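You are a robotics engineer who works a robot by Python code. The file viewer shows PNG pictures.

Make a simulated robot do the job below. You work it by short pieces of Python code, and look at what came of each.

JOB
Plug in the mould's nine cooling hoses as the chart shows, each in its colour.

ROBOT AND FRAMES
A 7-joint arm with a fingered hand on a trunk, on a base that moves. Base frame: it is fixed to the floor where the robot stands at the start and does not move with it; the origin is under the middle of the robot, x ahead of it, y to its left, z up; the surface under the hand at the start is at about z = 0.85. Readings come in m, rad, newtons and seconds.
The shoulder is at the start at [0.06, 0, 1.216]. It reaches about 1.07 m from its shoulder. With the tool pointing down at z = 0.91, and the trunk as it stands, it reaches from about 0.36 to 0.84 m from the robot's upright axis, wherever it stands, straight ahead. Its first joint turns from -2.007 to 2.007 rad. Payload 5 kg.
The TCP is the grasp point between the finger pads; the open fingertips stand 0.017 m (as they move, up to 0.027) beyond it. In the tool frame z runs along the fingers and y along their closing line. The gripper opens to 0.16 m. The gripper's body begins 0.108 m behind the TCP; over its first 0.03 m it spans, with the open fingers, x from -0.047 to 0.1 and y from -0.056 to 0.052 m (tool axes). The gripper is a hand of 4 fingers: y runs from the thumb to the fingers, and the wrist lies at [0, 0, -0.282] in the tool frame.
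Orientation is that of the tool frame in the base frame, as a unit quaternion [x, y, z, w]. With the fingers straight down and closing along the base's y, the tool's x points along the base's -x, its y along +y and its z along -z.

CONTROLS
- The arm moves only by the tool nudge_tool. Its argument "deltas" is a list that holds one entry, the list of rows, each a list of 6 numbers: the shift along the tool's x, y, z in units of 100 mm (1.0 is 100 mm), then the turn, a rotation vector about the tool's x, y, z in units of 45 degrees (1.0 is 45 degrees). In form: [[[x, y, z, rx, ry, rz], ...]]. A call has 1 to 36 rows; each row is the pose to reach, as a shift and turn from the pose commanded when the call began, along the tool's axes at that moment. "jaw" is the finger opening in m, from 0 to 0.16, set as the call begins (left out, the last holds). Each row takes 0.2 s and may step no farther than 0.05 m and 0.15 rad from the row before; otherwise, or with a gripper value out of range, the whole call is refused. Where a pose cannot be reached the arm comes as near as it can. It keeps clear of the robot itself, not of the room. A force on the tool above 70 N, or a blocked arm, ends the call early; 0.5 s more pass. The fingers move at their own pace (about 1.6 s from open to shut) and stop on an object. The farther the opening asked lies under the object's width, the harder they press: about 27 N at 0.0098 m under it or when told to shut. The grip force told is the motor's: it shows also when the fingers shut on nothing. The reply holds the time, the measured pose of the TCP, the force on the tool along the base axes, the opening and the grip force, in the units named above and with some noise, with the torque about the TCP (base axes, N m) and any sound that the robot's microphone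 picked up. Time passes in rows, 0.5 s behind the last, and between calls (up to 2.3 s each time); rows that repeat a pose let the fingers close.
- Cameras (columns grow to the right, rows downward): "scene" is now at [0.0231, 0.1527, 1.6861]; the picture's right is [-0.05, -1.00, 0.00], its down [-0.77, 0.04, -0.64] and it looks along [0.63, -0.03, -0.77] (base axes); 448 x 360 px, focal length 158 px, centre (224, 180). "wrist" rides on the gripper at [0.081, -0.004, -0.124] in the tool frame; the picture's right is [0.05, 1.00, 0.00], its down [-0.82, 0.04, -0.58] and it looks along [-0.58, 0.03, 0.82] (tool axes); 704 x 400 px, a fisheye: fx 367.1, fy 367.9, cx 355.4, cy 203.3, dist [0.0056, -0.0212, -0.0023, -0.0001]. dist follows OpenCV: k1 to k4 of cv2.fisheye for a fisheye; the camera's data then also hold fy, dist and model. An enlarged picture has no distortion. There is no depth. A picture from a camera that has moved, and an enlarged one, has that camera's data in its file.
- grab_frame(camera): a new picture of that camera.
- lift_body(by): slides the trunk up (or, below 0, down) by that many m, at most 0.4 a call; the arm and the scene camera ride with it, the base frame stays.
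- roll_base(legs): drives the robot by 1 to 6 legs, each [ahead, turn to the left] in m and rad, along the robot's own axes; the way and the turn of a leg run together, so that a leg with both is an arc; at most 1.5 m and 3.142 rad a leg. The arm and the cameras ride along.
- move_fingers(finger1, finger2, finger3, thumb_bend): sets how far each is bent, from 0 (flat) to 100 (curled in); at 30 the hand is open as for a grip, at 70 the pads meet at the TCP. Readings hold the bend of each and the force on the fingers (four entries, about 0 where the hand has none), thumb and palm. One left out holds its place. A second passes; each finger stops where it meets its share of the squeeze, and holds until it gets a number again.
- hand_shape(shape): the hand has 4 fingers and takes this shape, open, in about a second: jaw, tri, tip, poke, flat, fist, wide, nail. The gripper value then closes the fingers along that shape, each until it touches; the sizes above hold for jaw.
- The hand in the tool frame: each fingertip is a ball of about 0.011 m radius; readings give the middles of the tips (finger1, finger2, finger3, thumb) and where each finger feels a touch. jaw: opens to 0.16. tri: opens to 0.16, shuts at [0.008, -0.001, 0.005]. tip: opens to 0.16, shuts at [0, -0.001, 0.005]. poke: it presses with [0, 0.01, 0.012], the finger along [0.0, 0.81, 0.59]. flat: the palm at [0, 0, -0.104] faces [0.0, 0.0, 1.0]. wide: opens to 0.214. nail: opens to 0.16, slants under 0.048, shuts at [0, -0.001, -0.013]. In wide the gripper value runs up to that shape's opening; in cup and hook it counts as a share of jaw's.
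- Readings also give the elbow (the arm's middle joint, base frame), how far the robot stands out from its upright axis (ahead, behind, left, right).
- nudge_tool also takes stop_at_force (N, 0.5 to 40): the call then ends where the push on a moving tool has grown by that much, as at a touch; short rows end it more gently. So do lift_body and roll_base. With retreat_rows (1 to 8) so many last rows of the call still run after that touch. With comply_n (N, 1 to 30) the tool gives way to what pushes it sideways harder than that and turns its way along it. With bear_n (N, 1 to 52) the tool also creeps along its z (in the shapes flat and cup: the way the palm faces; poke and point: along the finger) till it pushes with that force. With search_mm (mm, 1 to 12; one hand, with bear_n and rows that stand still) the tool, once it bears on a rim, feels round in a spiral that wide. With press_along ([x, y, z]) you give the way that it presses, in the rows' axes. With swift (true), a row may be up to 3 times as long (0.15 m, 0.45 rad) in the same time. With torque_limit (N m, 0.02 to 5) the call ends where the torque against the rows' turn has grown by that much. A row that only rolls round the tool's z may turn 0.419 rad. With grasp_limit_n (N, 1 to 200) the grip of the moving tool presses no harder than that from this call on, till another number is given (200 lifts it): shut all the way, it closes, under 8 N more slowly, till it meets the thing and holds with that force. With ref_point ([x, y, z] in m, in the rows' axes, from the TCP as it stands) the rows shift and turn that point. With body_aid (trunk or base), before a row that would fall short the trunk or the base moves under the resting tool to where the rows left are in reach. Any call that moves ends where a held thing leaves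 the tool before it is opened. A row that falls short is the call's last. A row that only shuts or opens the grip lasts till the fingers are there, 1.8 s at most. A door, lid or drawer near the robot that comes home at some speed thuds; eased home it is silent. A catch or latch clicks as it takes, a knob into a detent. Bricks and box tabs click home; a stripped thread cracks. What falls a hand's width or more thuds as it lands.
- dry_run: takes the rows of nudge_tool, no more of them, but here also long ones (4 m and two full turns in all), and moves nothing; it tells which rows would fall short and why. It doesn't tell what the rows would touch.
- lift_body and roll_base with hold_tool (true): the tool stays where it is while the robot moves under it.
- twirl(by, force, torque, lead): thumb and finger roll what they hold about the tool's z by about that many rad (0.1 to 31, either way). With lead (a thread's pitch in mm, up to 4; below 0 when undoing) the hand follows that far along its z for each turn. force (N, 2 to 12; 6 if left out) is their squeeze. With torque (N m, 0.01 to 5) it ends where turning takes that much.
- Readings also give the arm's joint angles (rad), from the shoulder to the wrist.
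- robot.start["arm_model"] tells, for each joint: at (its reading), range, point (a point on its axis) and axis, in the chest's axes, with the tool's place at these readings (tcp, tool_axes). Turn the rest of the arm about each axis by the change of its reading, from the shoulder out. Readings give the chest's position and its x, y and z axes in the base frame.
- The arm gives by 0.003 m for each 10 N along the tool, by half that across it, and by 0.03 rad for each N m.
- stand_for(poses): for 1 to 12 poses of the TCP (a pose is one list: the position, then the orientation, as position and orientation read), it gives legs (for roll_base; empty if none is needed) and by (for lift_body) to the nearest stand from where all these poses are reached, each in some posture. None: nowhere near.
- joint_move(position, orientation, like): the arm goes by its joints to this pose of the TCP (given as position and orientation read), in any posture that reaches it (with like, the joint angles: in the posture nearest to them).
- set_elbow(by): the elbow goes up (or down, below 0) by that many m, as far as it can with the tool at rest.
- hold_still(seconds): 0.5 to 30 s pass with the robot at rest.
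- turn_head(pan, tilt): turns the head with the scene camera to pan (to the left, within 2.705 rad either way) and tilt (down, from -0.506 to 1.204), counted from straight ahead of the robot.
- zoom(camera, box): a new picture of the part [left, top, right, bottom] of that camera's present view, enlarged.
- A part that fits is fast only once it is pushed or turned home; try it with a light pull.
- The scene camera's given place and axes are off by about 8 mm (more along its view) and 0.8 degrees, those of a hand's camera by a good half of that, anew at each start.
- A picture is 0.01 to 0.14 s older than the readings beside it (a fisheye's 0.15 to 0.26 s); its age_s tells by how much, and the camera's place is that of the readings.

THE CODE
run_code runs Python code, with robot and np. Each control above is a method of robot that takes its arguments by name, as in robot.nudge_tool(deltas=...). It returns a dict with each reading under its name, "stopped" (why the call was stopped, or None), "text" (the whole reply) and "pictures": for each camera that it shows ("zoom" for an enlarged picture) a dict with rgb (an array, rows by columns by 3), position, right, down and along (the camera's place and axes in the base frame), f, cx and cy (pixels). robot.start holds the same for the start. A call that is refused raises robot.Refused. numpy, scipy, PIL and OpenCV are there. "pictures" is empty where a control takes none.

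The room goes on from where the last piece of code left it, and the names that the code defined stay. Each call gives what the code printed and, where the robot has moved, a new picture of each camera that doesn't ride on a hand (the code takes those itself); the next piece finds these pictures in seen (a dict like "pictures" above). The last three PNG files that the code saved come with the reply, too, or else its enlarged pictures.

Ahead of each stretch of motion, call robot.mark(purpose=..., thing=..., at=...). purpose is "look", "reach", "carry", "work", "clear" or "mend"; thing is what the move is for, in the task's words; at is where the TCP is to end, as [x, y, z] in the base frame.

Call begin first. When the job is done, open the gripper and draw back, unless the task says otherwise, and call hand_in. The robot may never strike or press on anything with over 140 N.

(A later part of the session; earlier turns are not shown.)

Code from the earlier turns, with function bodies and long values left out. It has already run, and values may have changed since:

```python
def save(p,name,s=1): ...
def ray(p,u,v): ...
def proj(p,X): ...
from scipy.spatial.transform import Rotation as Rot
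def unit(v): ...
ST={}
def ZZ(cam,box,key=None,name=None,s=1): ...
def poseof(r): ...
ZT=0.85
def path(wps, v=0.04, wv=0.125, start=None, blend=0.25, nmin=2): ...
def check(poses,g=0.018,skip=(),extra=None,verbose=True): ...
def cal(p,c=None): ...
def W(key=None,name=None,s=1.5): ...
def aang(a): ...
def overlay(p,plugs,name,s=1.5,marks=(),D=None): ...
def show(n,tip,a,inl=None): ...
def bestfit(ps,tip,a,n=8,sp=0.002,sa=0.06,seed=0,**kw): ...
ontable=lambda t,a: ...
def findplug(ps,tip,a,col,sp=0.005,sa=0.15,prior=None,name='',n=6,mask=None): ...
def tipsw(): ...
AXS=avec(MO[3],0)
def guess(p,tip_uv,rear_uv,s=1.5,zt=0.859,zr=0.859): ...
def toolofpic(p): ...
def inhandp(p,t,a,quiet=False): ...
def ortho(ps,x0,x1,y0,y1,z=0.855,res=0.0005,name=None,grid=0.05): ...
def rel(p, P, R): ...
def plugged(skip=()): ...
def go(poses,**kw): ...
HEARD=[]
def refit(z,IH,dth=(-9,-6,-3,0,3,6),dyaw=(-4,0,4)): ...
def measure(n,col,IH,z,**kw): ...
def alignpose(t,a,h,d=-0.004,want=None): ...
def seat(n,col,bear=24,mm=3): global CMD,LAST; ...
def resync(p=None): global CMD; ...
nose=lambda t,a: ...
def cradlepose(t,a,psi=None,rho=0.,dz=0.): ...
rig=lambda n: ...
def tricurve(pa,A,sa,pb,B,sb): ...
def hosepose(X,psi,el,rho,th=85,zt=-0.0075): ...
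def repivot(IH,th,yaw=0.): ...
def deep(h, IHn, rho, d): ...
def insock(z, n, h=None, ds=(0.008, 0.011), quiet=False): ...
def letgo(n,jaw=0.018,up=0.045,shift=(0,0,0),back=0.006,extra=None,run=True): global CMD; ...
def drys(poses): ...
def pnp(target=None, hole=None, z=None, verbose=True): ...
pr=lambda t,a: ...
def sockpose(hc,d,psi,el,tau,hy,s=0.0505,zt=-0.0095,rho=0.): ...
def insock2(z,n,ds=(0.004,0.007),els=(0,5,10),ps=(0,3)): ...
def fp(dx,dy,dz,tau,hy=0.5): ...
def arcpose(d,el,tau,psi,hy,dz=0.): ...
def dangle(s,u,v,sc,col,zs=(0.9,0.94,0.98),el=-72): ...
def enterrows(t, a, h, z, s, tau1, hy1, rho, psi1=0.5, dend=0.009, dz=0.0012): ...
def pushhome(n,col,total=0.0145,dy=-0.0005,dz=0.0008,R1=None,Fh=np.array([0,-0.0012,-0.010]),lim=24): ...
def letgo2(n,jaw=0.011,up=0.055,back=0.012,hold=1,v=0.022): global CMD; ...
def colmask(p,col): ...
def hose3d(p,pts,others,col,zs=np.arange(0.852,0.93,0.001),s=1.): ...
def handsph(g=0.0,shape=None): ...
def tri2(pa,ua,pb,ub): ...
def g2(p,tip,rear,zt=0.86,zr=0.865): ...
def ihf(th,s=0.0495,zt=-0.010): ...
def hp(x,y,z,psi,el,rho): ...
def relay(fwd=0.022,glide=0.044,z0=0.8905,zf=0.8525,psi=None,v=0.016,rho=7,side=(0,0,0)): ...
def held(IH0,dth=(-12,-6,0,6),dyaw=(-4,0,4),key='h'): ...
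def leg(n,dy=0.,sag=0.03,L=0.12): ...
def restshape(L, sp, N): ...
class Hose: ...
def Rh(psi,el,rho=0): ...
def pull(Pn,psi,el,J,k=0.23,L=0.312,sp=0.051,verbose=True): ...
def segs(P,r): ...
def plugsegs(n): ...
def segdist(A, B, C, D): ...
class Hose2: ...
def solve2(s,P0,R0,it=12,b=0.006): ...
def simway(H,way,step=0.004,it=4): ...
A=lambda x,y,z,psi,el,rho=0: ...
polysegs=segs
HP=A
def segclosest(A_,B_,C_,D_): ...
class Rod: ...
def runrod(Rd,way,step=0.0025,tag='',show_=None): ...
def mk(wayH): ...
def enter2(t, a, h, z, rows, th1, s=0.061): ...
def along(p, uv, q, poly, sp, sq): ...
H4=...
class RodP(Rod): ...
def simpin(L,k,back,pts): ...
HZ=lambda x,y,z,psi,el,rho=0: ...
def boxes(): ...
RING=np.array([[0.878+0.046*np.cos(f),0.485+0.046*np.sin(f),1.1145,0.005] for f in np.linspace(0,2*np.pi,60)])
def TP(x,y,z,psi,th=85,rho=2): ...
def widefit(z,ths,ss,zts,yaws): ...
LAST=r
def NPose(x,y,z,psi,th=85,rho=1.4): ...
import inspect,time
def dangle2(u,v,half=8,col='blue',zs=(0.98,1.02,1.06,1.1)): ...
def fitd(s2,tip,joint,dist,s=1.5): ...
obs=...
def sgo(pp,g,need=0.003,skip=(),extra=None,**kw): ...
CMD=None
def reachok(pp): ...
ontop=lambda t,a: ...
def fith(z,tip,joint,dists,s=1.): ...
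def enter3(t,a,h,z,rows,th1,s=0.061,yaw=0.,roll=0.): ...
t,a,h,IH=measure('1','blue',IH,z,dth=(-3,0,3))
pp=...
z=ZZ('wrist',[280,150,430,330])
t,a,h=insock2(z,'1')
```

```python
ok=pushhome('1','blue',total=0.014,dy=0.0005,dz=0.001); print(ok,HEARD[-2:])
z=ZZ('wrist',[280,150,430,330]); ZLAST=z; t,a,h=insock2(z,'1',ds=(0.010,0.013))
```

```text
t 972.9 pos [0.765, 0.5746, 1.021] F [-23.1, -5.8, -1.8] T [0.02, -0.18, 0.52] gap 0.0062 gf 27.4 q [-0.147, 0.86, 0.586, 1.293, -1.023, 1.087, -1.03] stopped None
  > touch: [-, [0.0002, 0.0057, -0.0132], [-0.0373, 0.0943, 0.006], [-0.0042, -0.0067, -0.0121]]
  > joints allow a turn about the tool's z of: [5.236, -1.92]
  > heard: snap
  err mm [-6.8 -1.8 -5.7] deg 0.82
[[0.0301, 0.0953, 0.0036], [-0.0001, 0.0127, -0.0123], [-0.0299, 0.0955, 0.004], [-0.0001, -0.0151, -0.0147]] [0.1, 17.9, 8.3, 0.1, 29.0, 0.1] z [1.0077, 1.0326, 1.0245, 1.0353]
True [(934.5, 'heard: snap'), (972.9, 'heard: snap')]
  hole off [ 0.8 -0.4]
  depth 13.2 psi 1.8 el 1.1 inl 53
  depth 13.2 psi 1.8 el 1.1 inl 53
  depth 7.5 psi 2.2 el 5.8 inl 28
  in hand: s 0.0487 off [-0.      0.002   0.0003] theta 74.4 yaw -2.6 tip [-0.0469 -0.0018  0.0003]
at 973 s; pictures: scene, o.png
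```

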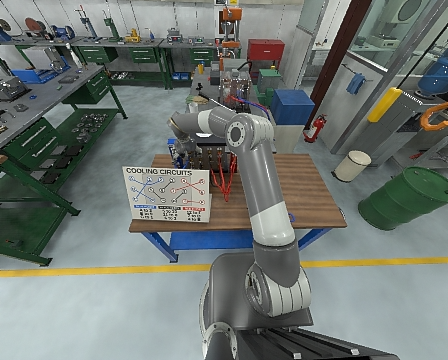

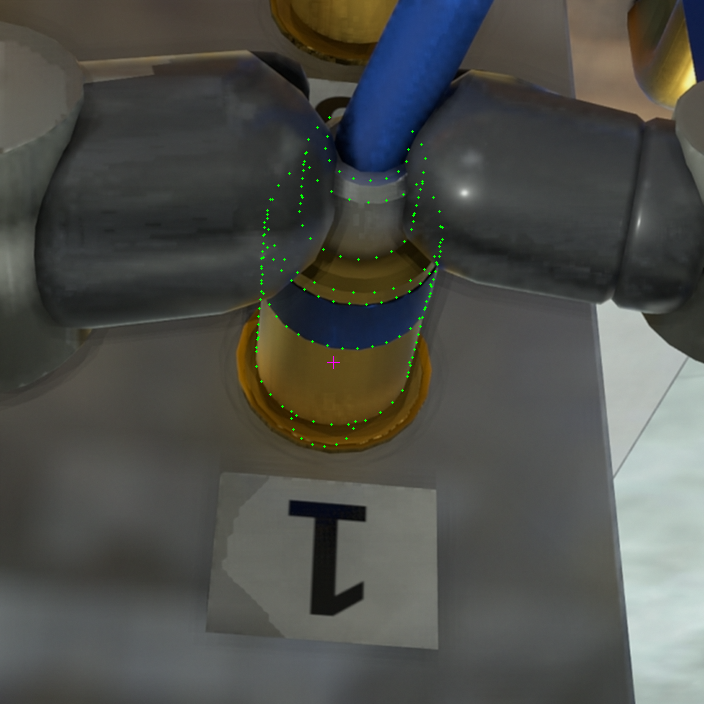

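```python
r=letgo2('1',jaw=0.016,up=0.055,back=0.012); print(HEARD[-2:])
p=W('w54','w.png')
s1=ZZ('scene',[235,195,305,240],'d18','s.png',2.2)
```

```text
t 976.6 pos [0.7385, 0.5747, 1.0746] F [0.5, -0.2, -0.4] T [-0.01, 0.03, -0.01] gap 0.017 gf 0.0 q [-0.134, 0.737, 0.607, 1.367, -0.988, 1.141, -1.035] stopped None
  > joints allow a turn about the tool's z of: [5.585, -1.92]
  err mm [ 3.3  0.3 -4.1] deg 0.85
[[0.03, 0.1208, -0.0122], [0.0001, 0.0185, -0.0122], [-0.0301, 0.124, -0.0145], [-0.0001, -0.0208, -0.0147]] [0.0, 0.0, 0.1, 0.0, 0.0, 0.0] z [1.0757, 1.086, 1.0952, 1.089]
[(934.5, 'heard: snap'), (972.9, 'heard: snap')]
at 977 s; pictures: scene, w.png, s.png
```

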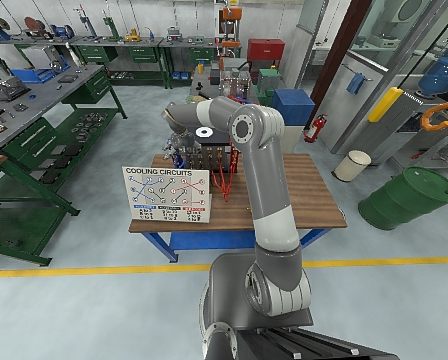

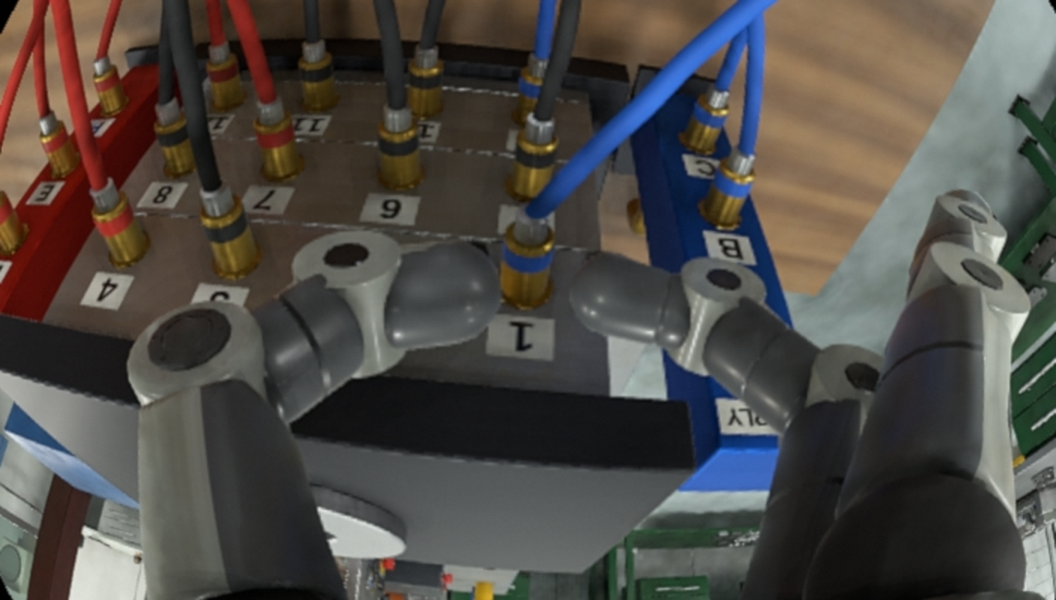

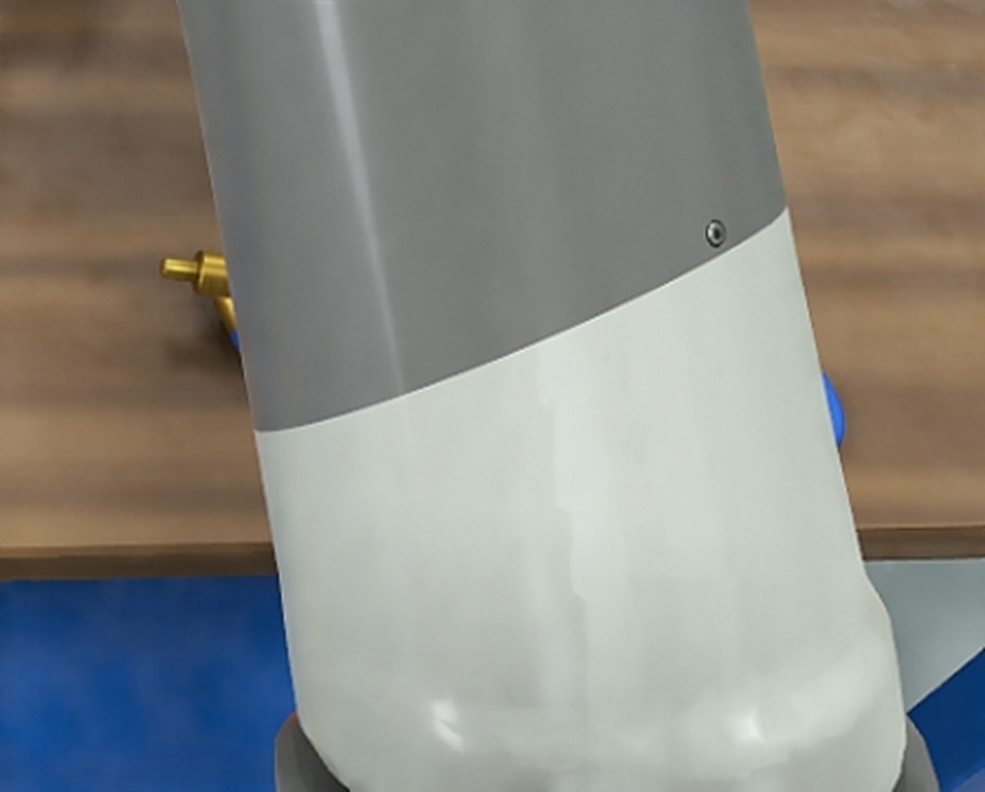

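```python
ks=[k for k in ST if isinstance(ST[k],dict) and ST[k].get('cam')=='scene']; print(ks)
for ps_ in(60,70,80,88):
    wp=[NPose(0.70,0.50,1.13,10,80,0),NPose(0.64,0.30,1.12,ps_*0.6,84,0),NPose(0.52,0.18,0.98,ps_,85,2),NPose(0.50,0.18,0.87,ps_,85,3)]
    pp=path(wp,start=CMD,v=0.04,blend=0.25); print(ps_,reachok(pp)); check(pp,0.017)
for k in('d12','d13'): 
    p=ST[k]; print(k,p['f'])
ortho([ST['d13']],0.38,0.60,-0.08,0.30,z=0.856,res=0.0005,name='a.png',grid=0.02); ortho([ST['d12']],0.38,0.60,-0.08,0.30,z=0.856,res=0.0005,name='b.png',grid=0.02)
```

```text
['s0_mould', 's0_h1', 's0_h2', 's0_h3', 's1_mould', 's1_h1', 's1_h2', 's1_chart', 'p1', 'p2', 'p3', 'p4', 'p5', 'pa', 'pb', 's3', 's4', 's6', 's7', 's8', 's9', 's10', 's11', 's12', 's13', 's14', 's15', 's16', 's17', 's18', 's19', 's20', 's23', 's26', 's27', 's28', 's29', 's33', 's33b', 's34', 's35', 's36', 's37', 's38', 's39', 's40', 's42', 's43', 's48', 's57', 's58', 's59', 's60', 's64', 's69', 's70', 's71', 's72', 's74', 's75', 's75z', 's76', 's76z', 's81', 's81b', 's82', 's86', 's87', 's90', 's92', 's95', 's95z', 's100', 's101', 's103', 's104', 's105', 's117', 's118', 's120', 's121', 's124', 's0', 'sm', 's125', 's125z', 's126', 's151', 's160', 's161', 's161b', 's167', 's168', 's169', 's170', 's174', 's175', 's178', 's179', 's180', 's181', 's182', 's183', 'sc', 's1', 's2', 's5', 'r2', 'r2w', 's', 'sz', 'd1', 'd2', 'd3', 'd4', 'd5', 'sA', 'sB', 'sR', 'sK', 'sB2', 'sB3', 'd0', 'sred', 'd6', 'd7', 'd8', 'd9', 'd10', 'd11', 'd12', 'd13', 'd14', 'd15', 'd16', 'd17', 'd18']
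60 every row is in reach
18 rows; ik err 0.0000 q [ 0.84  0.68  0.65  2.24 -0.84  0.53 -2.39] 
  clear: [(0.0084, ('f1', 'chart'), 6), (0.0207, ('th', 'table'), 17), (0.0233, ('f2', 'table'), 17), (0.0267, ('f3', 'chart'), 7), (0.0283, ('f1', 'table'), 17), (0.0334, ('f3', 'table'), 17)]
70 every row is in reach
18 rows; ik err 0.0000 q [ 0.87  0.7   0.69  2.23 -0.89  0.58 -2.55] 
  clear: [(0.0093, ('f1', 'chart'), 6), (0.0207, ('th', 'table'), 17), (0.0208, ('f3', 'chart'), 7), (0.0233, ('f2', 'table'), 17), (0.029, ('f1', 'table'), 17), (0.0334, ('f3', 'table'), 17)]
80 every row is in reach
18 rows; ik err 0.0000 q [ 0.89  0.72  0.72  2.22 -0.93  0.63 -2.7 ] 
  clear: [(0.0108, ('f1', 'chart'), 5), (0.0185, ('f3', 'chart'), 7), (0.0207, ('th', 'table'), 17), (0.0233, ('f2', 'table'), 17), (0.0291, ('f1', 'table'), 17), (0.0334, ('f3', 'table'), 17)]
88 every row is in reach
19 rows; ik err 0.0001 q [ 0.91  0.74  0.76  2.21 -0.99  0.67 -2.81] 
  clear: [(0.0096, ('f1', 'chart'), 6), (0.0207, ('th', 'table'), 18), (0.0215, ('f3', 'chart'), 7), (0.0233, ('f2', 'table'), 18), (0.0287, ('f1', 'table'), 18), (0.0336, ('f3', 'table'), 18)]
d12 947.2
d13 811.9
at 977 s; pictures: scene, a.png, b.png
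```

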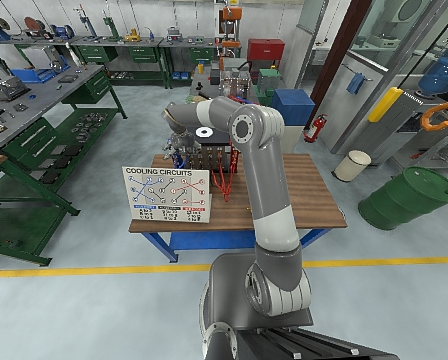

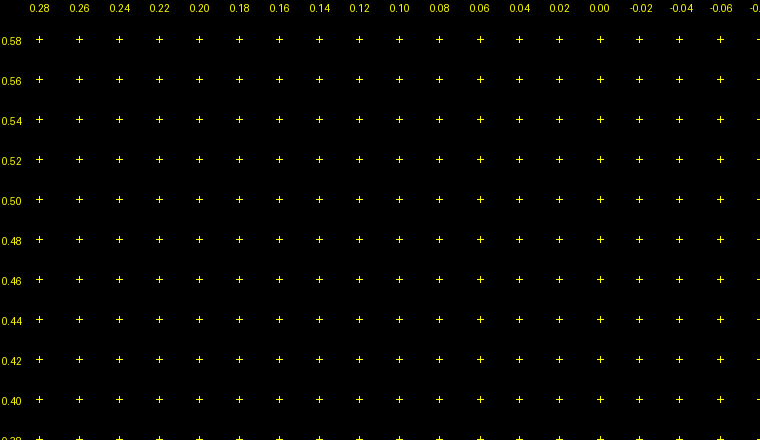

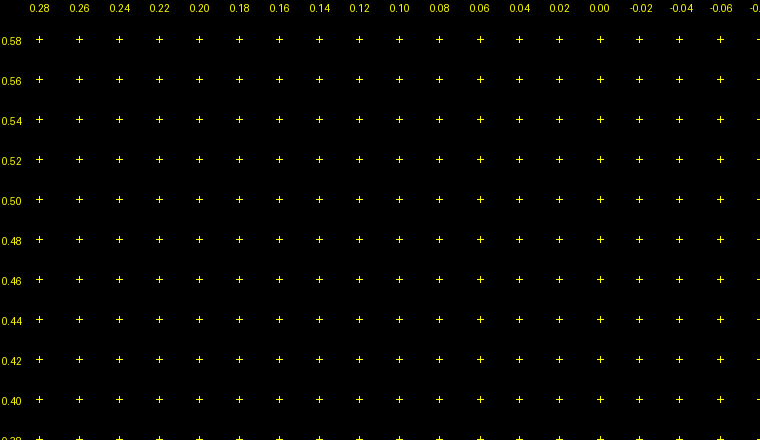

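```python
wp=[NPose(0.72,0.52,1.125,6,78,0),NPose(0.70,0.33,1.125,30,83,0),NPose(0.58,0.19,1.03,68,85,1),NPose(0.506,0.172,0.95,85,85,3),NPose(0.503,0.175,0.905,87,85,3)]
pp=path(wp,start=CMD,v=0.04,blend=0.25)
robot.mark(purpose='reach',thing='last blue hose, for 2',at=[0.503,0.183,0.86])
r=sgo(pp,0.017,0.015,exact=True,jaw=0.017)
if r:
    p=W('w55','w.png'); ortho([p],0.40,0.60,0.06,0.30,z=0.86,res=0.0003,name='b.png',grid=0.02); z=ZZ('wrist',[270,130,470,330],'z55','z.png')
```

```text
18 rows; ik err 0.0000 q [ 0.98  0.68  0.84  2.21 -0.92  0.75 -2.9 ] 
  clear: [(0.0363, ('f1', 'chart'), 6), (0.0406, ('f3', 'postL'), 0), (0.0415, ('th', 'top'), 0), (0.0446, ('f3', 'chart'), 8), (0.0469, ('f3', 'top'), 0), (0.0496, ('f2', 'top'), 0)]
t 980.7 pos [0.5002, 0.1749, 0.9062] F [0.0, -1.1, -0.4] T [-0.03, -0.02, -0.03] gap 0.017 gf 0.1 q [1.018, 0.7, 0.885, 2.204, -0.979, 0.798, -2.859] stopped None
  > joints allow a turn about the tool's z of: [6.283, -0.175]
  err mm [-0.7 -1.3  1.2] deg 0.93
at 981 s; pictures: scene, w.png, b.png, z.png
```

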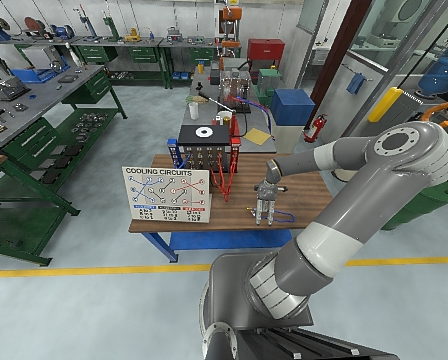

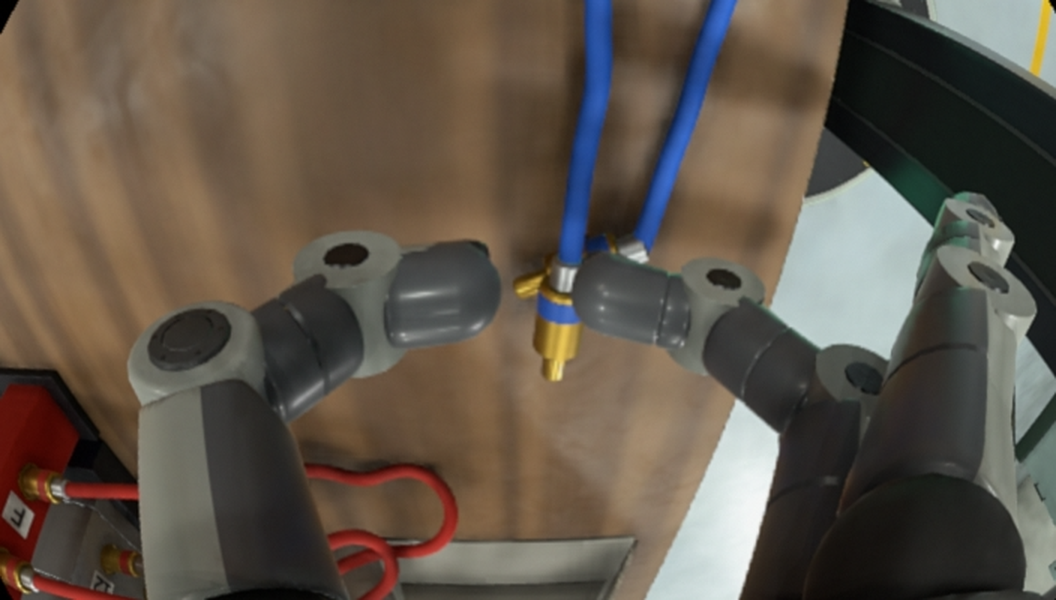

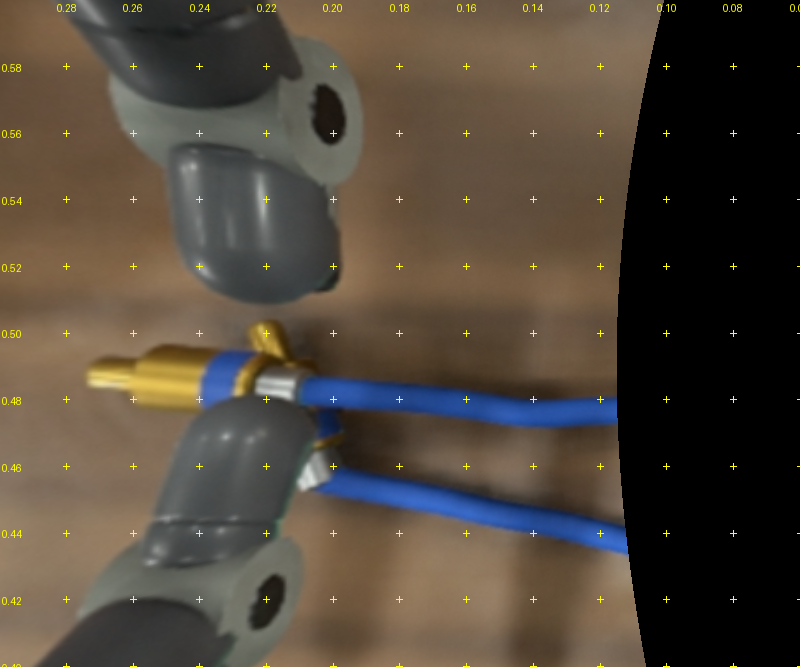

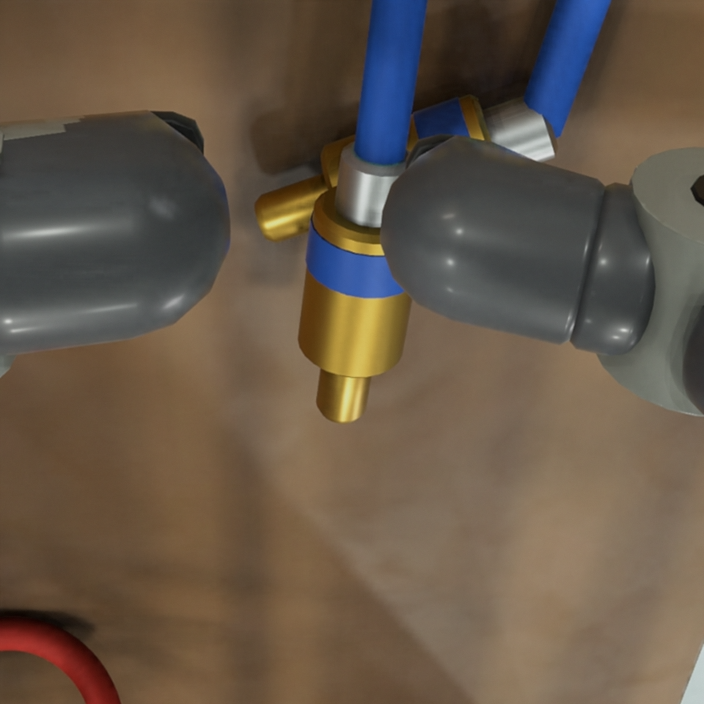

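```python
best=[]
for zt_,zr_ in((0.877,0.876),(0.881,0.875),(0.872,0.877),(0.885,0.874)):
    t0,a0=guess(p,(552,374),(569,262),zt=zt_,zr=zr_)
    try: best.append(bestfit([z],t0,a0,n=4,sp=0.001,sa=0.04,rmm=(1.5,1,.7,.5,.35,.3)))
    except Exception as e: print(e)
best.sort(key=lambda o:-o[2])
for b in best: show('far',*b)
t1,a1,_=best[0]; print('joint',t1-a1*0.052); inhandp(z,t1,a1)
t0,a0=guess(p,(516,289),(645,250)); t2,a2=findplug([z],t0,a0,'blue',prior=ontable,name='near'); print('joint',t2-a2*0.052)
overlay(z,[(t1,a1),(t2,a2)],'o.png',1)
```

```text
len 0.05346186716819393
len 0.04884119840599653
len 0.05973775856532477
len 0.04488444573570292
far tip [0.4904 0.2492 0.8802] psi 83.6 el 6.2 inl 96
far tip [0.4902 0.2491 0.8777] psi 84.3 el 0.2 inl 50
far tip [0.4897 0.2551 0.8742] psi 85.7 el -4.7 inl 46
far tip [0.4907 0.2459 0.8849] psi 80.1 el 26.3 inl 35
joint [0.4846 0.1978 0.8745]
  in hand: s 0.0678 off [-0.0023  0.0152  0.0486] theta 92.0 yaw -2.5 tip [-0.07    0.0107  0.0333]
len 0.051264222004345515
near tip [0.5036 0.2212 0.8604] psi 19.3 el 0.8 inl (46, 104)
joint [0.4545 0.204  0.8597]
at 981 s; pictures: o.png
```

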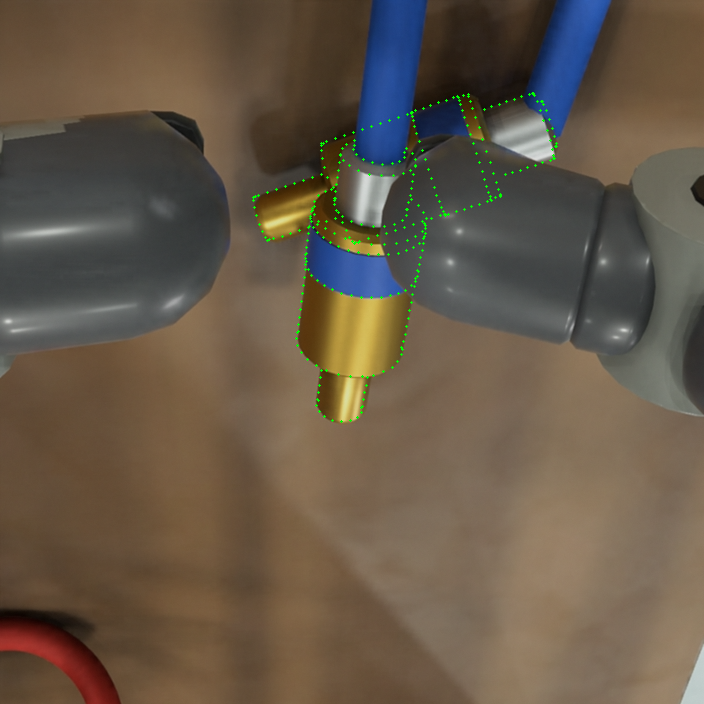

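```python
X=t1-a1*0.0598
G=rel(z,*hosepose(X,84,5,3,88,zt=-0.0105)); print(G[0])
robot.mark(purpose='reach',thing='last blue hose, for 2',at=[float(x) for x in G[0]])
pp=path([(G[0]+[0.001,-0.003,0.026],G[1]),(G[0]+[0,-0.001,0.012],G[1]),G],start=CMD,v=0.013,blend=0.1)
r=sgo(pp,0.017,0.0,exact=True); tipsw()
z=ZZ('wrist',[280,150,450,330],'z56'); t1,a1,inl=bestfit([z],t1,a1,n=5,sp=0.001,sa=0.03,rmm=(2,1.2,.7,.5,.35,.3)); show('far',t1,a1,inl); inhandp(z,t1,a1); overlay(z,[(t1,a1)],'o.png',1)
```

```text
[0.4843 0.1916 0.8611]
6 rows; ik err 0.0001 q [ 0.96  0.77  0.79  2.25 -1.04  0.63 -2.7 ] 
  clear: [(0.0118, ('th', 'table'), 5), (0.0144, ('f2', 'table'), 5), (0.0255, ('f1', 'table'), 5), (0.0286, ('f3', 'table'), 5), (0.1065, ('cam', 'table'), 5), (0.111, ('palm', 'table'), 5)]
t 982.2 pos [0.4836, 0.1895, 0.8635] F [0.3, 0.4, 1.5] T [0.0, 0.02, -0.01] gap 0.017 gf 0.1 q [0.958, 0.768, 0.791, 2.25, -1.028, 0.653, -2.704] stopped None
  > joints allow a turn about the tool's z of: [6.283, -0.349]
  err mm [-0.7 -2.1  2.4] deg 0.77
[[0.0307, 0.1227, -0.0129], [0.0001, 0.0185, -0.0122], [-0.0301, 0.124, -0.0145], [-0.0001, -0.0208, -0.0147]] [0.0, 0.0, 0.1, 0.0, 0.0, 0.0] z [0.8805, 0.8767, 0.8891, 0.8768]
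far tip [0.4906 0.2473 0.8784] psi 83.9 el 6.0 inl 134
  in hand: s 0.0587 off [ 0.     -0.0005  0.004 ] theta 89.5 yaw 0.2 tip [-0.0586 -0.0018 -0.0085]
at 982 s; pictures: scene, o.png
```

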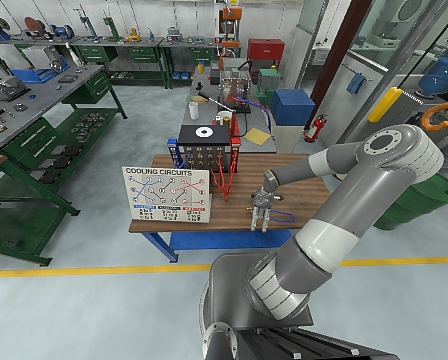

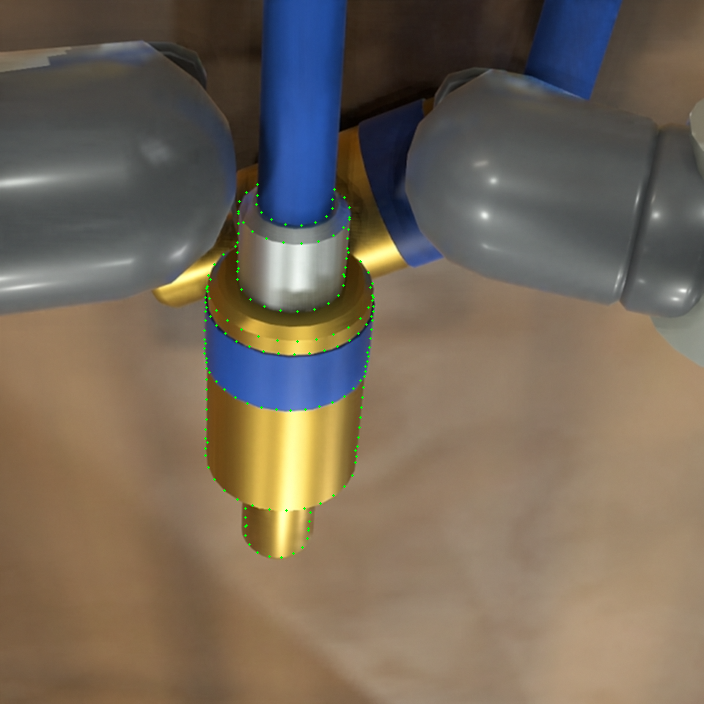

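```python
P0,R0=CMD; G=(P0+[0.0003,-0.0003,-0.0012],R0)
r=go([G]*4,jaw=0,exact=True); tipsw()
robot.mark(purpose='carry',thing='last blue hose to 2',at=[0.73,0.516,1.025])
pp=path([(G[0]+[0.002,0,0.012],R0),(G[0]+[0.010,-0.004,0.032],R0)],start=CMD,v=0.012,blend=0.1)
r=go(pp,exact=True); tipsw(); z,t,a,IH=held(ihf(88,0.060,-0.010))
```

```text
t 983.5 pos [0.4819, 0.1908, 0.8613] F [-0.6, -0.1, 0.2] T [0.04, 0.03, -0.01] gap 0.0026 gf 11.9 q [0.956, 0.77, 0.787, 2.25, -1.03, 0.651, -2.698] stopped None
  > mean force: [0.31, -0.2, -0.08]
  > touch: [-, [-0.0072, 0.0053, -0.0123], -, [-0.0081, -0.0064, -0.0132]]
  > joints allow a turn about the tool's z of: [6.283, -0.349]
  err mm [-2.7 -0.5  1.4] deg 0.86
[[0.0303, 0.1147, -0.0073], [-0.0003, 0.012, -0.0124], [-0.0304, 0.1141, -0.0067], [-0.0004, -0.0138, -0.0137]] [0.0, 0.9, 0.0, 0.1, 1.3, 0.1] z [0.8723, 0.8744, 0.8785, 0.8741]
t 985.0 pos [0.4944, 0.1866, 0.8943] F [-0.2, -0.1, -1.0] T [-0.01, 0.01, 0.0] gap 0.0013 gf 27.2 q [1.014, 0.726, 0.869, 2.224, -0.965, 0.74, -2.798] stopped None
  > touch: [-, [-0.0071, 0.0049, -0.0121], -, [-0.0081, -0.0053, -0.0127]]
  > joints allow a turn about the tool's z of: [6.283, -0.349]
  err mm [-0.2 -0.7  2.4] deg 0.86
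[[0.0303, 0.097, 0.0038], [0.0003, 0.0101, -0.0117], [-0.0295, 0.1084, -0.0006], [-0.0004, -0.0138, -0.0137]] [0.0, 1.7, 0.0, 0.0, 2.7, 0.1] z [0.8932, 0.9065, 0.905, 0.9071]
held tip [0.4965 0.2443 0.9063] psi 88.3 el 2.4 inl 103
  in hand: s 0.0593 off [0.     0.0001 0.0005] theta 85.6 yaw 4.4 tip [-0.0589  0.0031 -0.008 ]
at 985 s; pictures: scene, o.png
```

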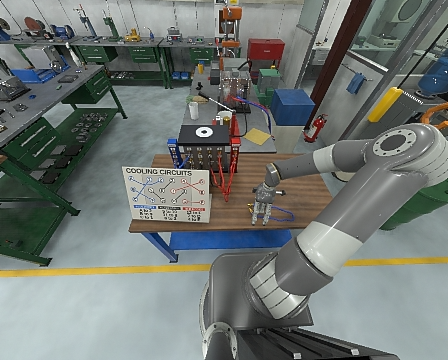

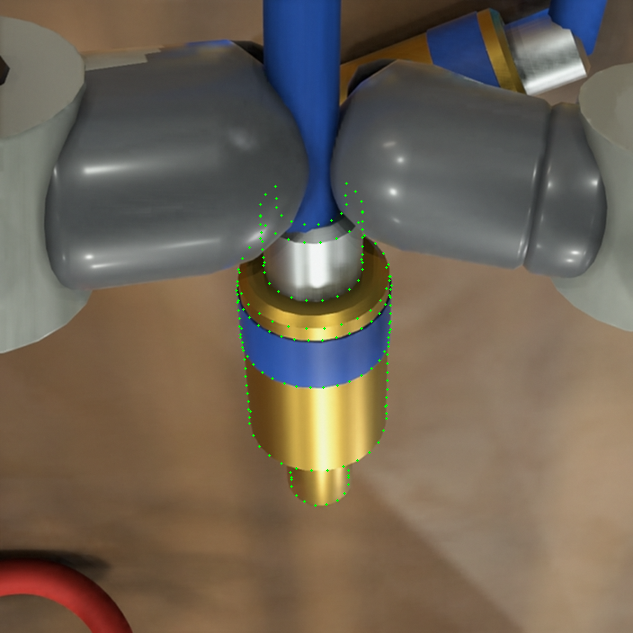

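```python
wp=[HP(0.52,0.172,0.98,80,9,2),HP(0.56,0.15,1.10,60,22,0),HP(0.60,0.15,1.24,36,34,0),HP(0.63,0.165,1.35,18,41,0),HP(0.70,0.21,1.50,5,48,0)]
pp=path(wp,start=CMD,v=0.034)
r=sgo(pp,0.002,0.01,exact=True); tipsw()
if r:
    z,t,a,IH=held(IH,dth=(-6,0,6,12))
    sc=dict(robot.grab_frame(camera='scene')['pictures']['scene'],cam='scene'); s1=ZZ('scene',[200,50,330,185],'d19','s.png',2)
```

```text
21 rows; ik err 0.0001 q [ 1.9   0.41  2.14  1.64 -0.75  0.91 -1.61] 
  clear: [(0.0418, ('f1', 'table'), 0), (0.0506, ('f3', 'table'), 0), (0.0572, ('th', 'table'), 0), (0.0589, ('f2', 'table'), 0), (0.149, ('cam', 'table'), 0), (0.1552, ('palm', 'table'), 0)]
t 989.6 pos [0.7056, 0.2136, 1.4998] F [0.5, 0.3, -1.1] T [0.01, -0.07, -0.02] gap 0.0009 gf 26.9 q [1.695, 0.515, 2.096, 1.613, -1.04, 1.03, -1.48] stopped None
  > touch: [-, [-0.0069, 0.0057, -0.0122], -, [-0.0079, -0.007, -0.0133]]
  > joints allow a turn about the tool's z of: [4.538, -1.571]
  err mm [ 5.6  3.6 -0.2] deg 1.01
[[0.0293, 0.0938, 0.005], [0.0003, 0.0101, -0.0117], [-0.0295, 0.1084, -0.0006], [-0.0004, -0.0138, -0.0137]] [0.0, 1.4, 0.1, 0.0, 2.3, 0.0] z [1.472, 1.5063, 1.5229, 1.5083]
held tip [0.7311 0.2204 1.5521] psi 11.9 el 50.1 inl 113
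  in hand: s 0.0599 off [0.0001 0.0003 0.0009] theta 86.0 yaw 4.2 tip [-0.0595  0.0031 -0.008 ]
at 992 s; pictures: scene, o.png, s.png
```

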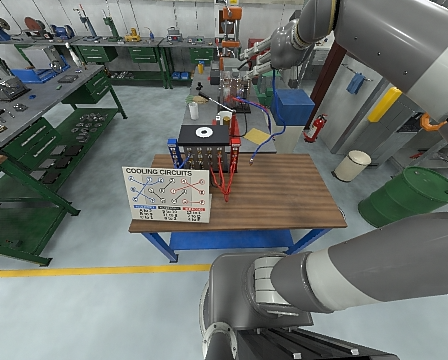

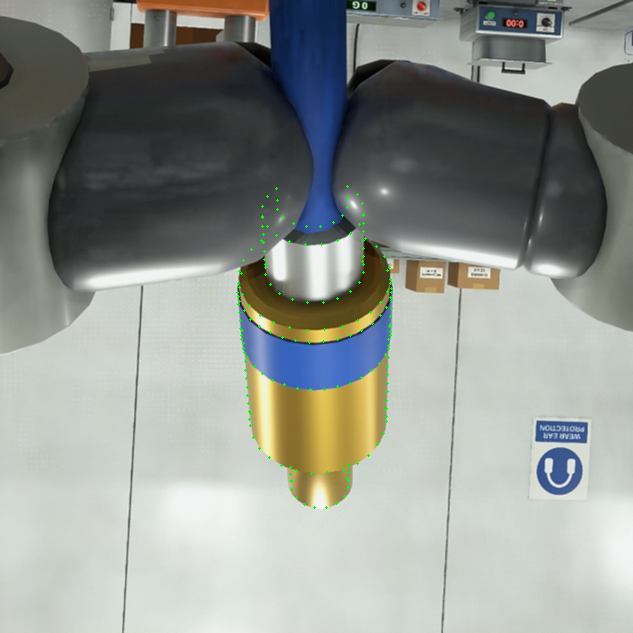

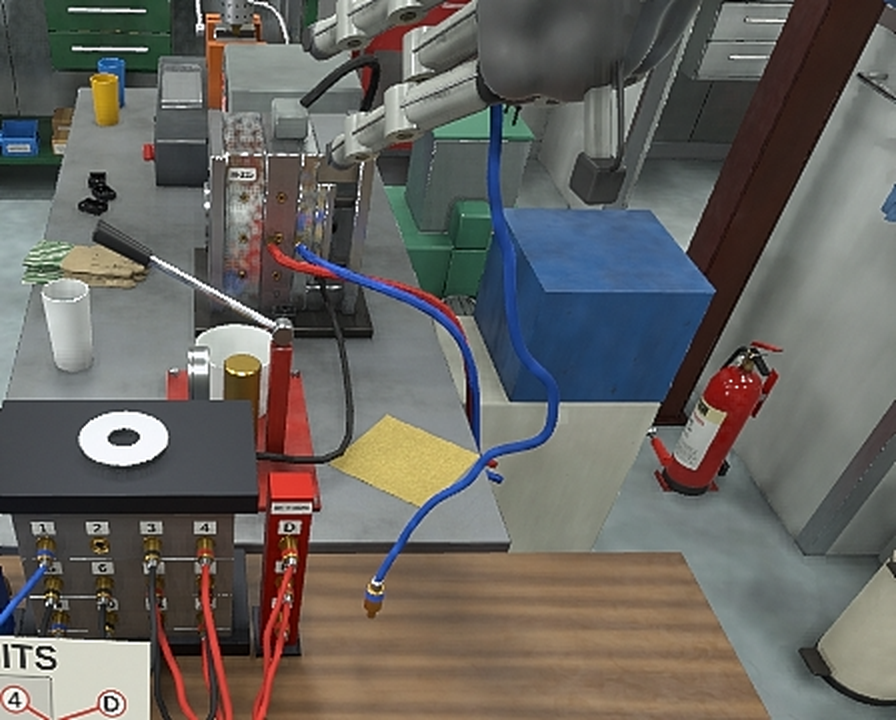

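```python
o,d=ray(cal(s1),374/2,597/2); u,v=proj(cal(sc),o+unit(d)*0.9)[0]; s2=dangle2(u,v); save(s2,'z.png',1.5); print(s2['f'])
o,d=ray(cal(s1),553/2,405/2); print('apex ray',[np.round(o+d*(zz-o[2])/d[2],3) for zz in(1.26,1.29,1.32)]); print(LAST['elbow'] if 'elbow' in LAST else LAST.keys())
```

```text
2525.8
apex ray [array([0.719, 0.087, 1.26 ]), array([0.672, 0.11 , 1.29 ]), array([0.625, 0.133, 1.32 ])]
[0.1162, 0.0753, 1.5442]
at 992 s; pictures: z.png
```

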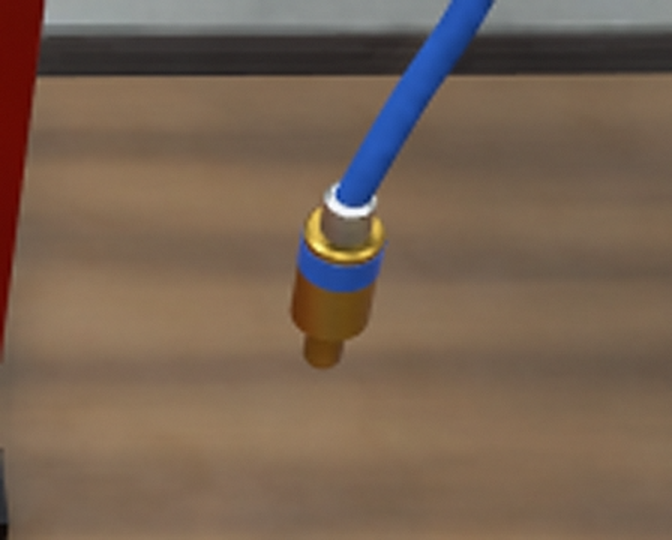

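```python
fr=fitd(s2,(322,355),(351,197),0.84); print(fr[0]-poseof(LAST)[0])
Pn,Rn=poseof(LAST); Jh=Pn+Rn@(IH[0]-IH[1]*0.06)
uvh=np.array([(497,110),(494,180),(503,240),(510,290),(520,340),(550,385),(553,420),(530,443),(490,455),(465,485),(425,510),(400,545),(379,580)])/2
res=[]
for L in(0.45,0.47):
  for k in(0.06,0.1,0.16):
    for tw in(-0.9,-0.4,0.1,0.6):
        Rd=Rod(obs,L=L,sp=0.05,N=12,k=k,mh=0.45,kt=0.2); Rd.x[0]=tw; Rd.tw=tw
        for _ in range(45): X,a=Rd.step(Jh,Rh(8,52),b=0.08)
        uv=proj(cal(s1),np.vstack([X[i]+(X[i+1]-X[i])*f for i in range(12) for f in np.linspace(0,1,8)]))
        e=np.linalg.norm(uvh[:,None]-uv[None],axis=2).min(1).mean(); res.append((round(float(e),1),L,k,tw,np.round(X[6],3),np.round(X[-1]+a*0.052,3)))
for r_ in sorted(res,key=lambda o:o[0])[:6]: print(r_)
```

```text
free tip [0.674  0.2228 1.0379] psi -113.4 el -88.7 inl 126
free tip [0.674  0.2228 1.0379] psi -113.4 el -88.7 inl 126
free tip [0.674  0.2228 1.0379] psi -113.4 el -88.7 inl 126
[-0.0316  0.0092 -0.4619]
(4.1, 0.45, 0.16, -0.4, array([0.606, 0.151, 1.318]), array([0.652, 0.225, 1.067]))
(4.3, 0.45, 0.16, 0.1, array([0.632, 0.141, 1.315]), array([0.642, 0.228, 1.064]))
(4.4, 0.47, 0.16, 0.1, array([0.631, 0.138, 1.307]), array([0.64 , 0.227, 1.047]))
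(4.5, 0.47, 0.16, -0.4, array([0.604, 0.148, 1.31 ]), array([0.65 , 0.224, 1.049]))
(6.5, 0.45, 0.16, -0.9, array([0.589, 0.168, 1.32 ]), array([0.659, 0.218, 1.068]))
(6.5, 0.47, 0.16, -0.9, array([0.586, 0.166, 1.312]), array([0.657, 0.218, 1.051]))
at 992 s; pictures: o.png
```

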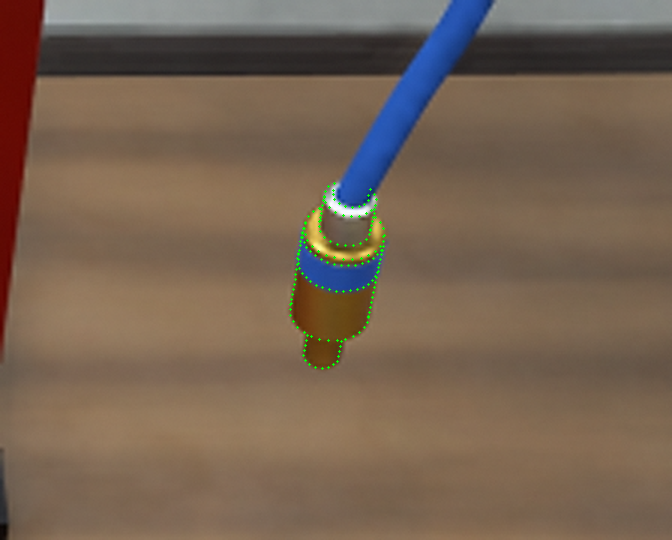

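```python
class RodT(Rod):
    hand=None
    def contacts(s,A_,B_):
        u,v=segclosest(A_,B_,s.C,s.Dd); dist=np.linalg.norm(v,axis=-1); pen=s.rr[:,None]+s.r[None]-dist; out=[]
        for i,j in zip(*np.nonzero(pen>0)): out.append((i,u[i,j],v[i,j]/dist[i,j],pen[i,j],(s.mu if s.r[j]<0.0045 else 0.5) if i<s.N else s.mup))
        for i in range(len(A_)):
            for uu,Q in((1.,B_[i]),)+(((0.,A_[i]),) if i>=s.N else ()):
                m=s.mu*0.7 if i<s.N else s.mup
                if Q[2]-s.rr[i]<ZT: out.append((i,uu,np.array([0,0,1.]),ZT-Q[2]+s.rr[i],m))
                if 0.787<Q[0]<0.957 and 0.341<Q[1]<0.633 and 1.095<Q[2]<1.111+s.rr[i]: out.append((i,uu,np.array([0,0,1.]),1.111-Q[2]+s.rr[i],m))
                elif Q[0]+s.rr[i]>0.795 and Q[2]<1.095 and 0.28<Q[1]<0.69: out.append((i,uu,np.array([-1.,0,0]),Q[0]+s.rr[i]-0.795,s.mup))
        return out
base=polysegs([[0.792,0.341,1.106],[0.792,0.633,1.106]],0.005)+polysegs([[0.80,0.65,1.099],[0.80,0.69,1.099]],0.005)+polysegs([[0.84,0.65,1.099],[0.84,0.69,1.099]],0.005)+polysegs(RING[::6,:3],0.005)
for f in np.linspace(0,1,5):
    A_=np.array([0.570,0.448,1.114]); B_=np.array([0.603,0.869,1.114]); dn=np.array([-0.148,0.012,-0.262])*f
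    base+=polysegs([A_+dn-[0.015,0,0],B_+dn-[0.015,0,0]],0.016)
H1=np.array([[0.757,0.576,1.034],[0.72,0.615,1.025],[0.68,0.66,1.005],[0.63,0.705,0.97],[0.585,0.72,0.93],[0.60,0.71,0.895],[0.67,0.685,0.895],[0.757,0.671,0.914]])
HB=np.array([[0.757,0.671,0.974],[0.70,0.672,0.96],[0.63,0.665,0.925],[0.56,0.63,0.885],[0.58,0.585,0.87],[0.67,0.57,0.895],[0.757,0.576,0.914]])
H3=np.array([[0.757,0.456,1.034],[0.70,0.455,1.015],[0.65,0.46,0.98],[0.625,0.48,0.945],[0.66,0.505,0.945],[0.757,0.516,0.974]])
base+=polysegs(H1,0.004)+polysegs(HB,0.004)+polysegs(H3,0.004)+polysegs(np.array(H4)[::3,:3],0.004)
C2={'right':[(0.93,0.385,1.60,52,5),(0.93,0.385,1.56,52,5),(0.87,0.39,1.50,48,5),(0.79,0.41,1.38,38,5),(0.73,0.47,1.24,20,0),(0.71,0.51,1.11,5,0),(0.72,0.516,1.035,0,0),(0.75,0.516,1.034,0,0)],
'left':[(0.935,0.58,1.60,52,-15),(0.935,0.58,1.56,52,-15),(0.88,0.60,1.50,48,-15),(0.80,0.61,1.38,38,-15),(0.735,0.55,1.24,20,-10),(0.71,0.50,1.11,5,-5),(0.72,0.51,1.035,0,0),(0.75,0.516,1.034,0,0)],
'bench':[(0.82,0.79,1.34,40,0),(0.82,0.79,1.30,40,0),(0.775,0.78,1.235,30,0),(0.74,0.75,1.14,14,0),(0.72,0.70,1.06,3,0),(0.72,0.671,1.035,0,0),(0.75,0.671,1.034,0,0)]}
import multiprocessing as mp,os
print(os.cpu_count())
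def simc(nm,k=0.14,mup=0.2):
    Rd=RodT(base,L=0.47,sp=0.05,N=12,k=k,mh=0.45,kt=0.1,mup=mup); Rd.x[0]=-0.2; Rd.tw=-0.2
    way=C2[nm]; out=runrod(Rd,np.array(way,float),step=0.006,tag=nm,show_=())
    for (X,a),w in list(zip(out,way[1:]))[1:]: print(nm,w[:3],'q',np.round(X[3],3),'ap',np.round(X[6],3),'3q',np.round(X[9],3),'J',np.round(X[12],3),np.round(np.degrees(aang(a))))
    return Rd,out
t_=time.time(); SR={}
for nm in('right','left'): SR[nm]=simc(nm); print(time.time()-t_)
```

```text
2
right (0.87, 0.39, 1.5) q [0.805 0.373 1.405] ap [0.746 0.33  1.319] 3q [0.801 0.391 1.244] J [0.852 0.433 1.146] [ 45. -41.]
right (0.79, 0.41, 1.38) q [0.711 0.399 1.295] ap [0.641 0.39  1.21 ] 3q [0.736 0.434 1.177] J [0.839 0.459 1.126] [  9. -13.]
right (0.73, 0.47, 1.24) q [0.645 0.472 1.166] ap [0.616 0.493 1.064] 3q [0.719 0.493 1.099] J [0.832 0.474 1.126] [-11. -12.]
right (0.71, 0.51, 1.11) q [0.606 0.514 1.064] ap [0.547 0.546 0.983] 3q [0.65  0.543 1.018] J [0.755 0.52  1.065] [-24.  32.]
right (0.72, 0.516, 1.035) q [0.607 0.515 1.011] ap [0.51  0.531 0.964] 3q [0.607 0.543 0.916] J [0.709 0.529 0.86 ] [-25.  -3.]
right (0.75, 0.516, 1.034) q [0.634 0.515 1.018] ap [0.531 0.531 0.992] 3q [0.618 0.546 0.931] J [0.71 0.53 0.86] [-28.  -2.]
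34.38569474220276
left (0.88, 0.6, 1.5) q [0.82  0.606 1.401] ap [0.768 0.57  1.308] 3q [0.79  0.621 1.21 ] J [0.788 0.643 1.095] [158. -84.]
left (0.8, 0.61, 1.38) q [0.735 0.619 1.286] ap [0.683 0.589 1.191] 3q [0.726 0.628 1.095] J [0.743 0.642 0.979] [ 39. -88.]
left (0.735, 0.55, 1.24) q [0.644 0.556 1.172] ap [0.57  0.534 1.09 ] 3q [0.626 0.574 1.002] J [0.665 0.595 0.893] [ 32. -56.]
left (0.71, 0.5, 1.11) q [0.602 0.504 1.071] ap [0.51 0.5  1.01] 3q [0.585 0.551 0.947] J [0.658 0.595 0.867] [ 27. -15.]
left (0.72, 0.51, 1.035) q [0.605 0.5   1.019] ap [0.501 0.491 0.99 ] 3q [0.574 0.55  0.934] J [0.656 0.598 0.866] [ 20. -14.]
left (0.75, 0.516, 1.034) q [0.634 0.505 1.022] ap [0.527 0.488 1.007] 3q [0.587 0.55  0.941] J [0.658 0.599 0.861] [21. -5.]
67.35456418991089
at 992 s; pictures: none, as the robot has not moved
```

```python
C2['bench']=[(0.83,0.79,1.34,40,0),(0.83,0.79,1.30,40,0),(0.785,0.78,1.235,30,0),(0.745,0.75,1.14,14,0),(0.72,0.70,1.06,3,0),(0.72,0.671,1.035,0,0),(0.75,0.671,1.034,0,0)]
C2['bench2']=[(0.83,0.77,1.34,40,-25),(0.83,0.77,1.30,40,-25),(0.785,0.77,1.235,30,-25),(0.745,0.75,1.14,14,-22),(0.72,0.70,1.06,3,-12),(0.72,0.671,1.035,0,0),(0.75,0.671,1.034,0,0)]
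t_=time.time()
for nm in('bench','bench2'): SR[nm]=simc(nm,k=0.12,mup=0.12); print(time.time()-t_)
p=ST['w54']; s_=ST['w53']
print(hose3d(ST['w53'],[(545,270),(580,200),(620,120),(665,55),(700,10)],[ST['w54']],'blue',zs=np.arange(0.96,1.04,0.001),s=1.5))
```

```text
bench (0.785, 0.78, 1.235) q [0.702 0.771 1.155] ap [0.635 0.74  1.071] 3q [0.69  0.788 0.986] J [0.732 0.814 0.88 ] [ 27. -33.]
bench (0.745, 0.75, 1.14) q [0.645 0.746 1.083] ap [0.564 0.738 1.008] 3q [0.644 0.783 0.947] J [0.724 0.816 0.867] [ 20. -16.]
bench (0.72, 0.7, 1.06) q [0.613 0.701 1.02 ] ap [0.53  0.705 0.948] 3q [0.62  0.756 0.91 ] J [0.715 0.803 0.86 ] [31. -3.]
bench (0.72, 0.671, 1.035) q [0.611 0.672 1.001] ap [0.525 0.678 0.932] 3q [0.614 0.735 0.901] J [0.709 0.791 0.86 ] [37. -2.]
bench (0.75, 0.671, 1.034) q [0.639 0.673 1.004] ap [0.542 0.673 0.95 ] 3q [0.612 0.744 0.904] J [0.698 0.809 0.859] [36. -1.]
22.60112690925598
bench2 (0.785, 0.77, 1.235) q [0.706 0.797 1.155] ap [0.632 0.797 1.071] 3q [0.702 0.819 0.986] J [0.752 0.828 0.88 ] [  9. -34.]
bench2 (0.745, 0.75, 1.14) q [0.65  0.784 1.084] ap [0.57  0.805 1.01 ] 3q [0.66  0.822 0.948] J [0.745 0.83  0.867] [  4. -16.]
bench2 (0.72, 0.7, 1.06) q [0.615 0.723 1.02 ] ap [0.534 0.743 0.948] 3q [0.631 0.779 0.91 ] J [0.732 0.811 0.86 ] [24. -3.]
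bench2 (0.72, 0.671, 1.035) q [0.611 0.673 1.001] ap [0.525 0.679 0.932] 3q [0.616 0.733 0.901] J [0.713 0.786 0.86 ] [34. -2.]
bench2 (0.75, 0.671, 1.034) q [0.639 0.674 1.004] ap [0.541 0.677 0.951] 3q [0.615 0.744 0.905] J [0.704 0.805 0.859] [31. -1.]
43.51794910430908
(545, 270) [0.7853 0.5804 0.96  ] score -4.0 [0.96]
(580, 200) [0.7496 0.5912 0.96  ] score -4.0 [0.96]
(620, 120) [0.675 0.587 1.04 ] score 0.0 [1.04]
(665, 55) [0.691  0.6125 0.96  ] score 0.0 [0.96]
(700, 10) [0.6744 0.621  0.96  ] score 0.0 [0.96]
[[0.7853 0.5804 0.96  ]
 [0.7496 0.5912 0.96  ]
 [0.675  0.587  1.04  ]
 [0.691  0.6125 0.96  ]
 [0.6744 0.621  0.96  ]]
at 992 s; pictures: none, as the robot has not moved
```

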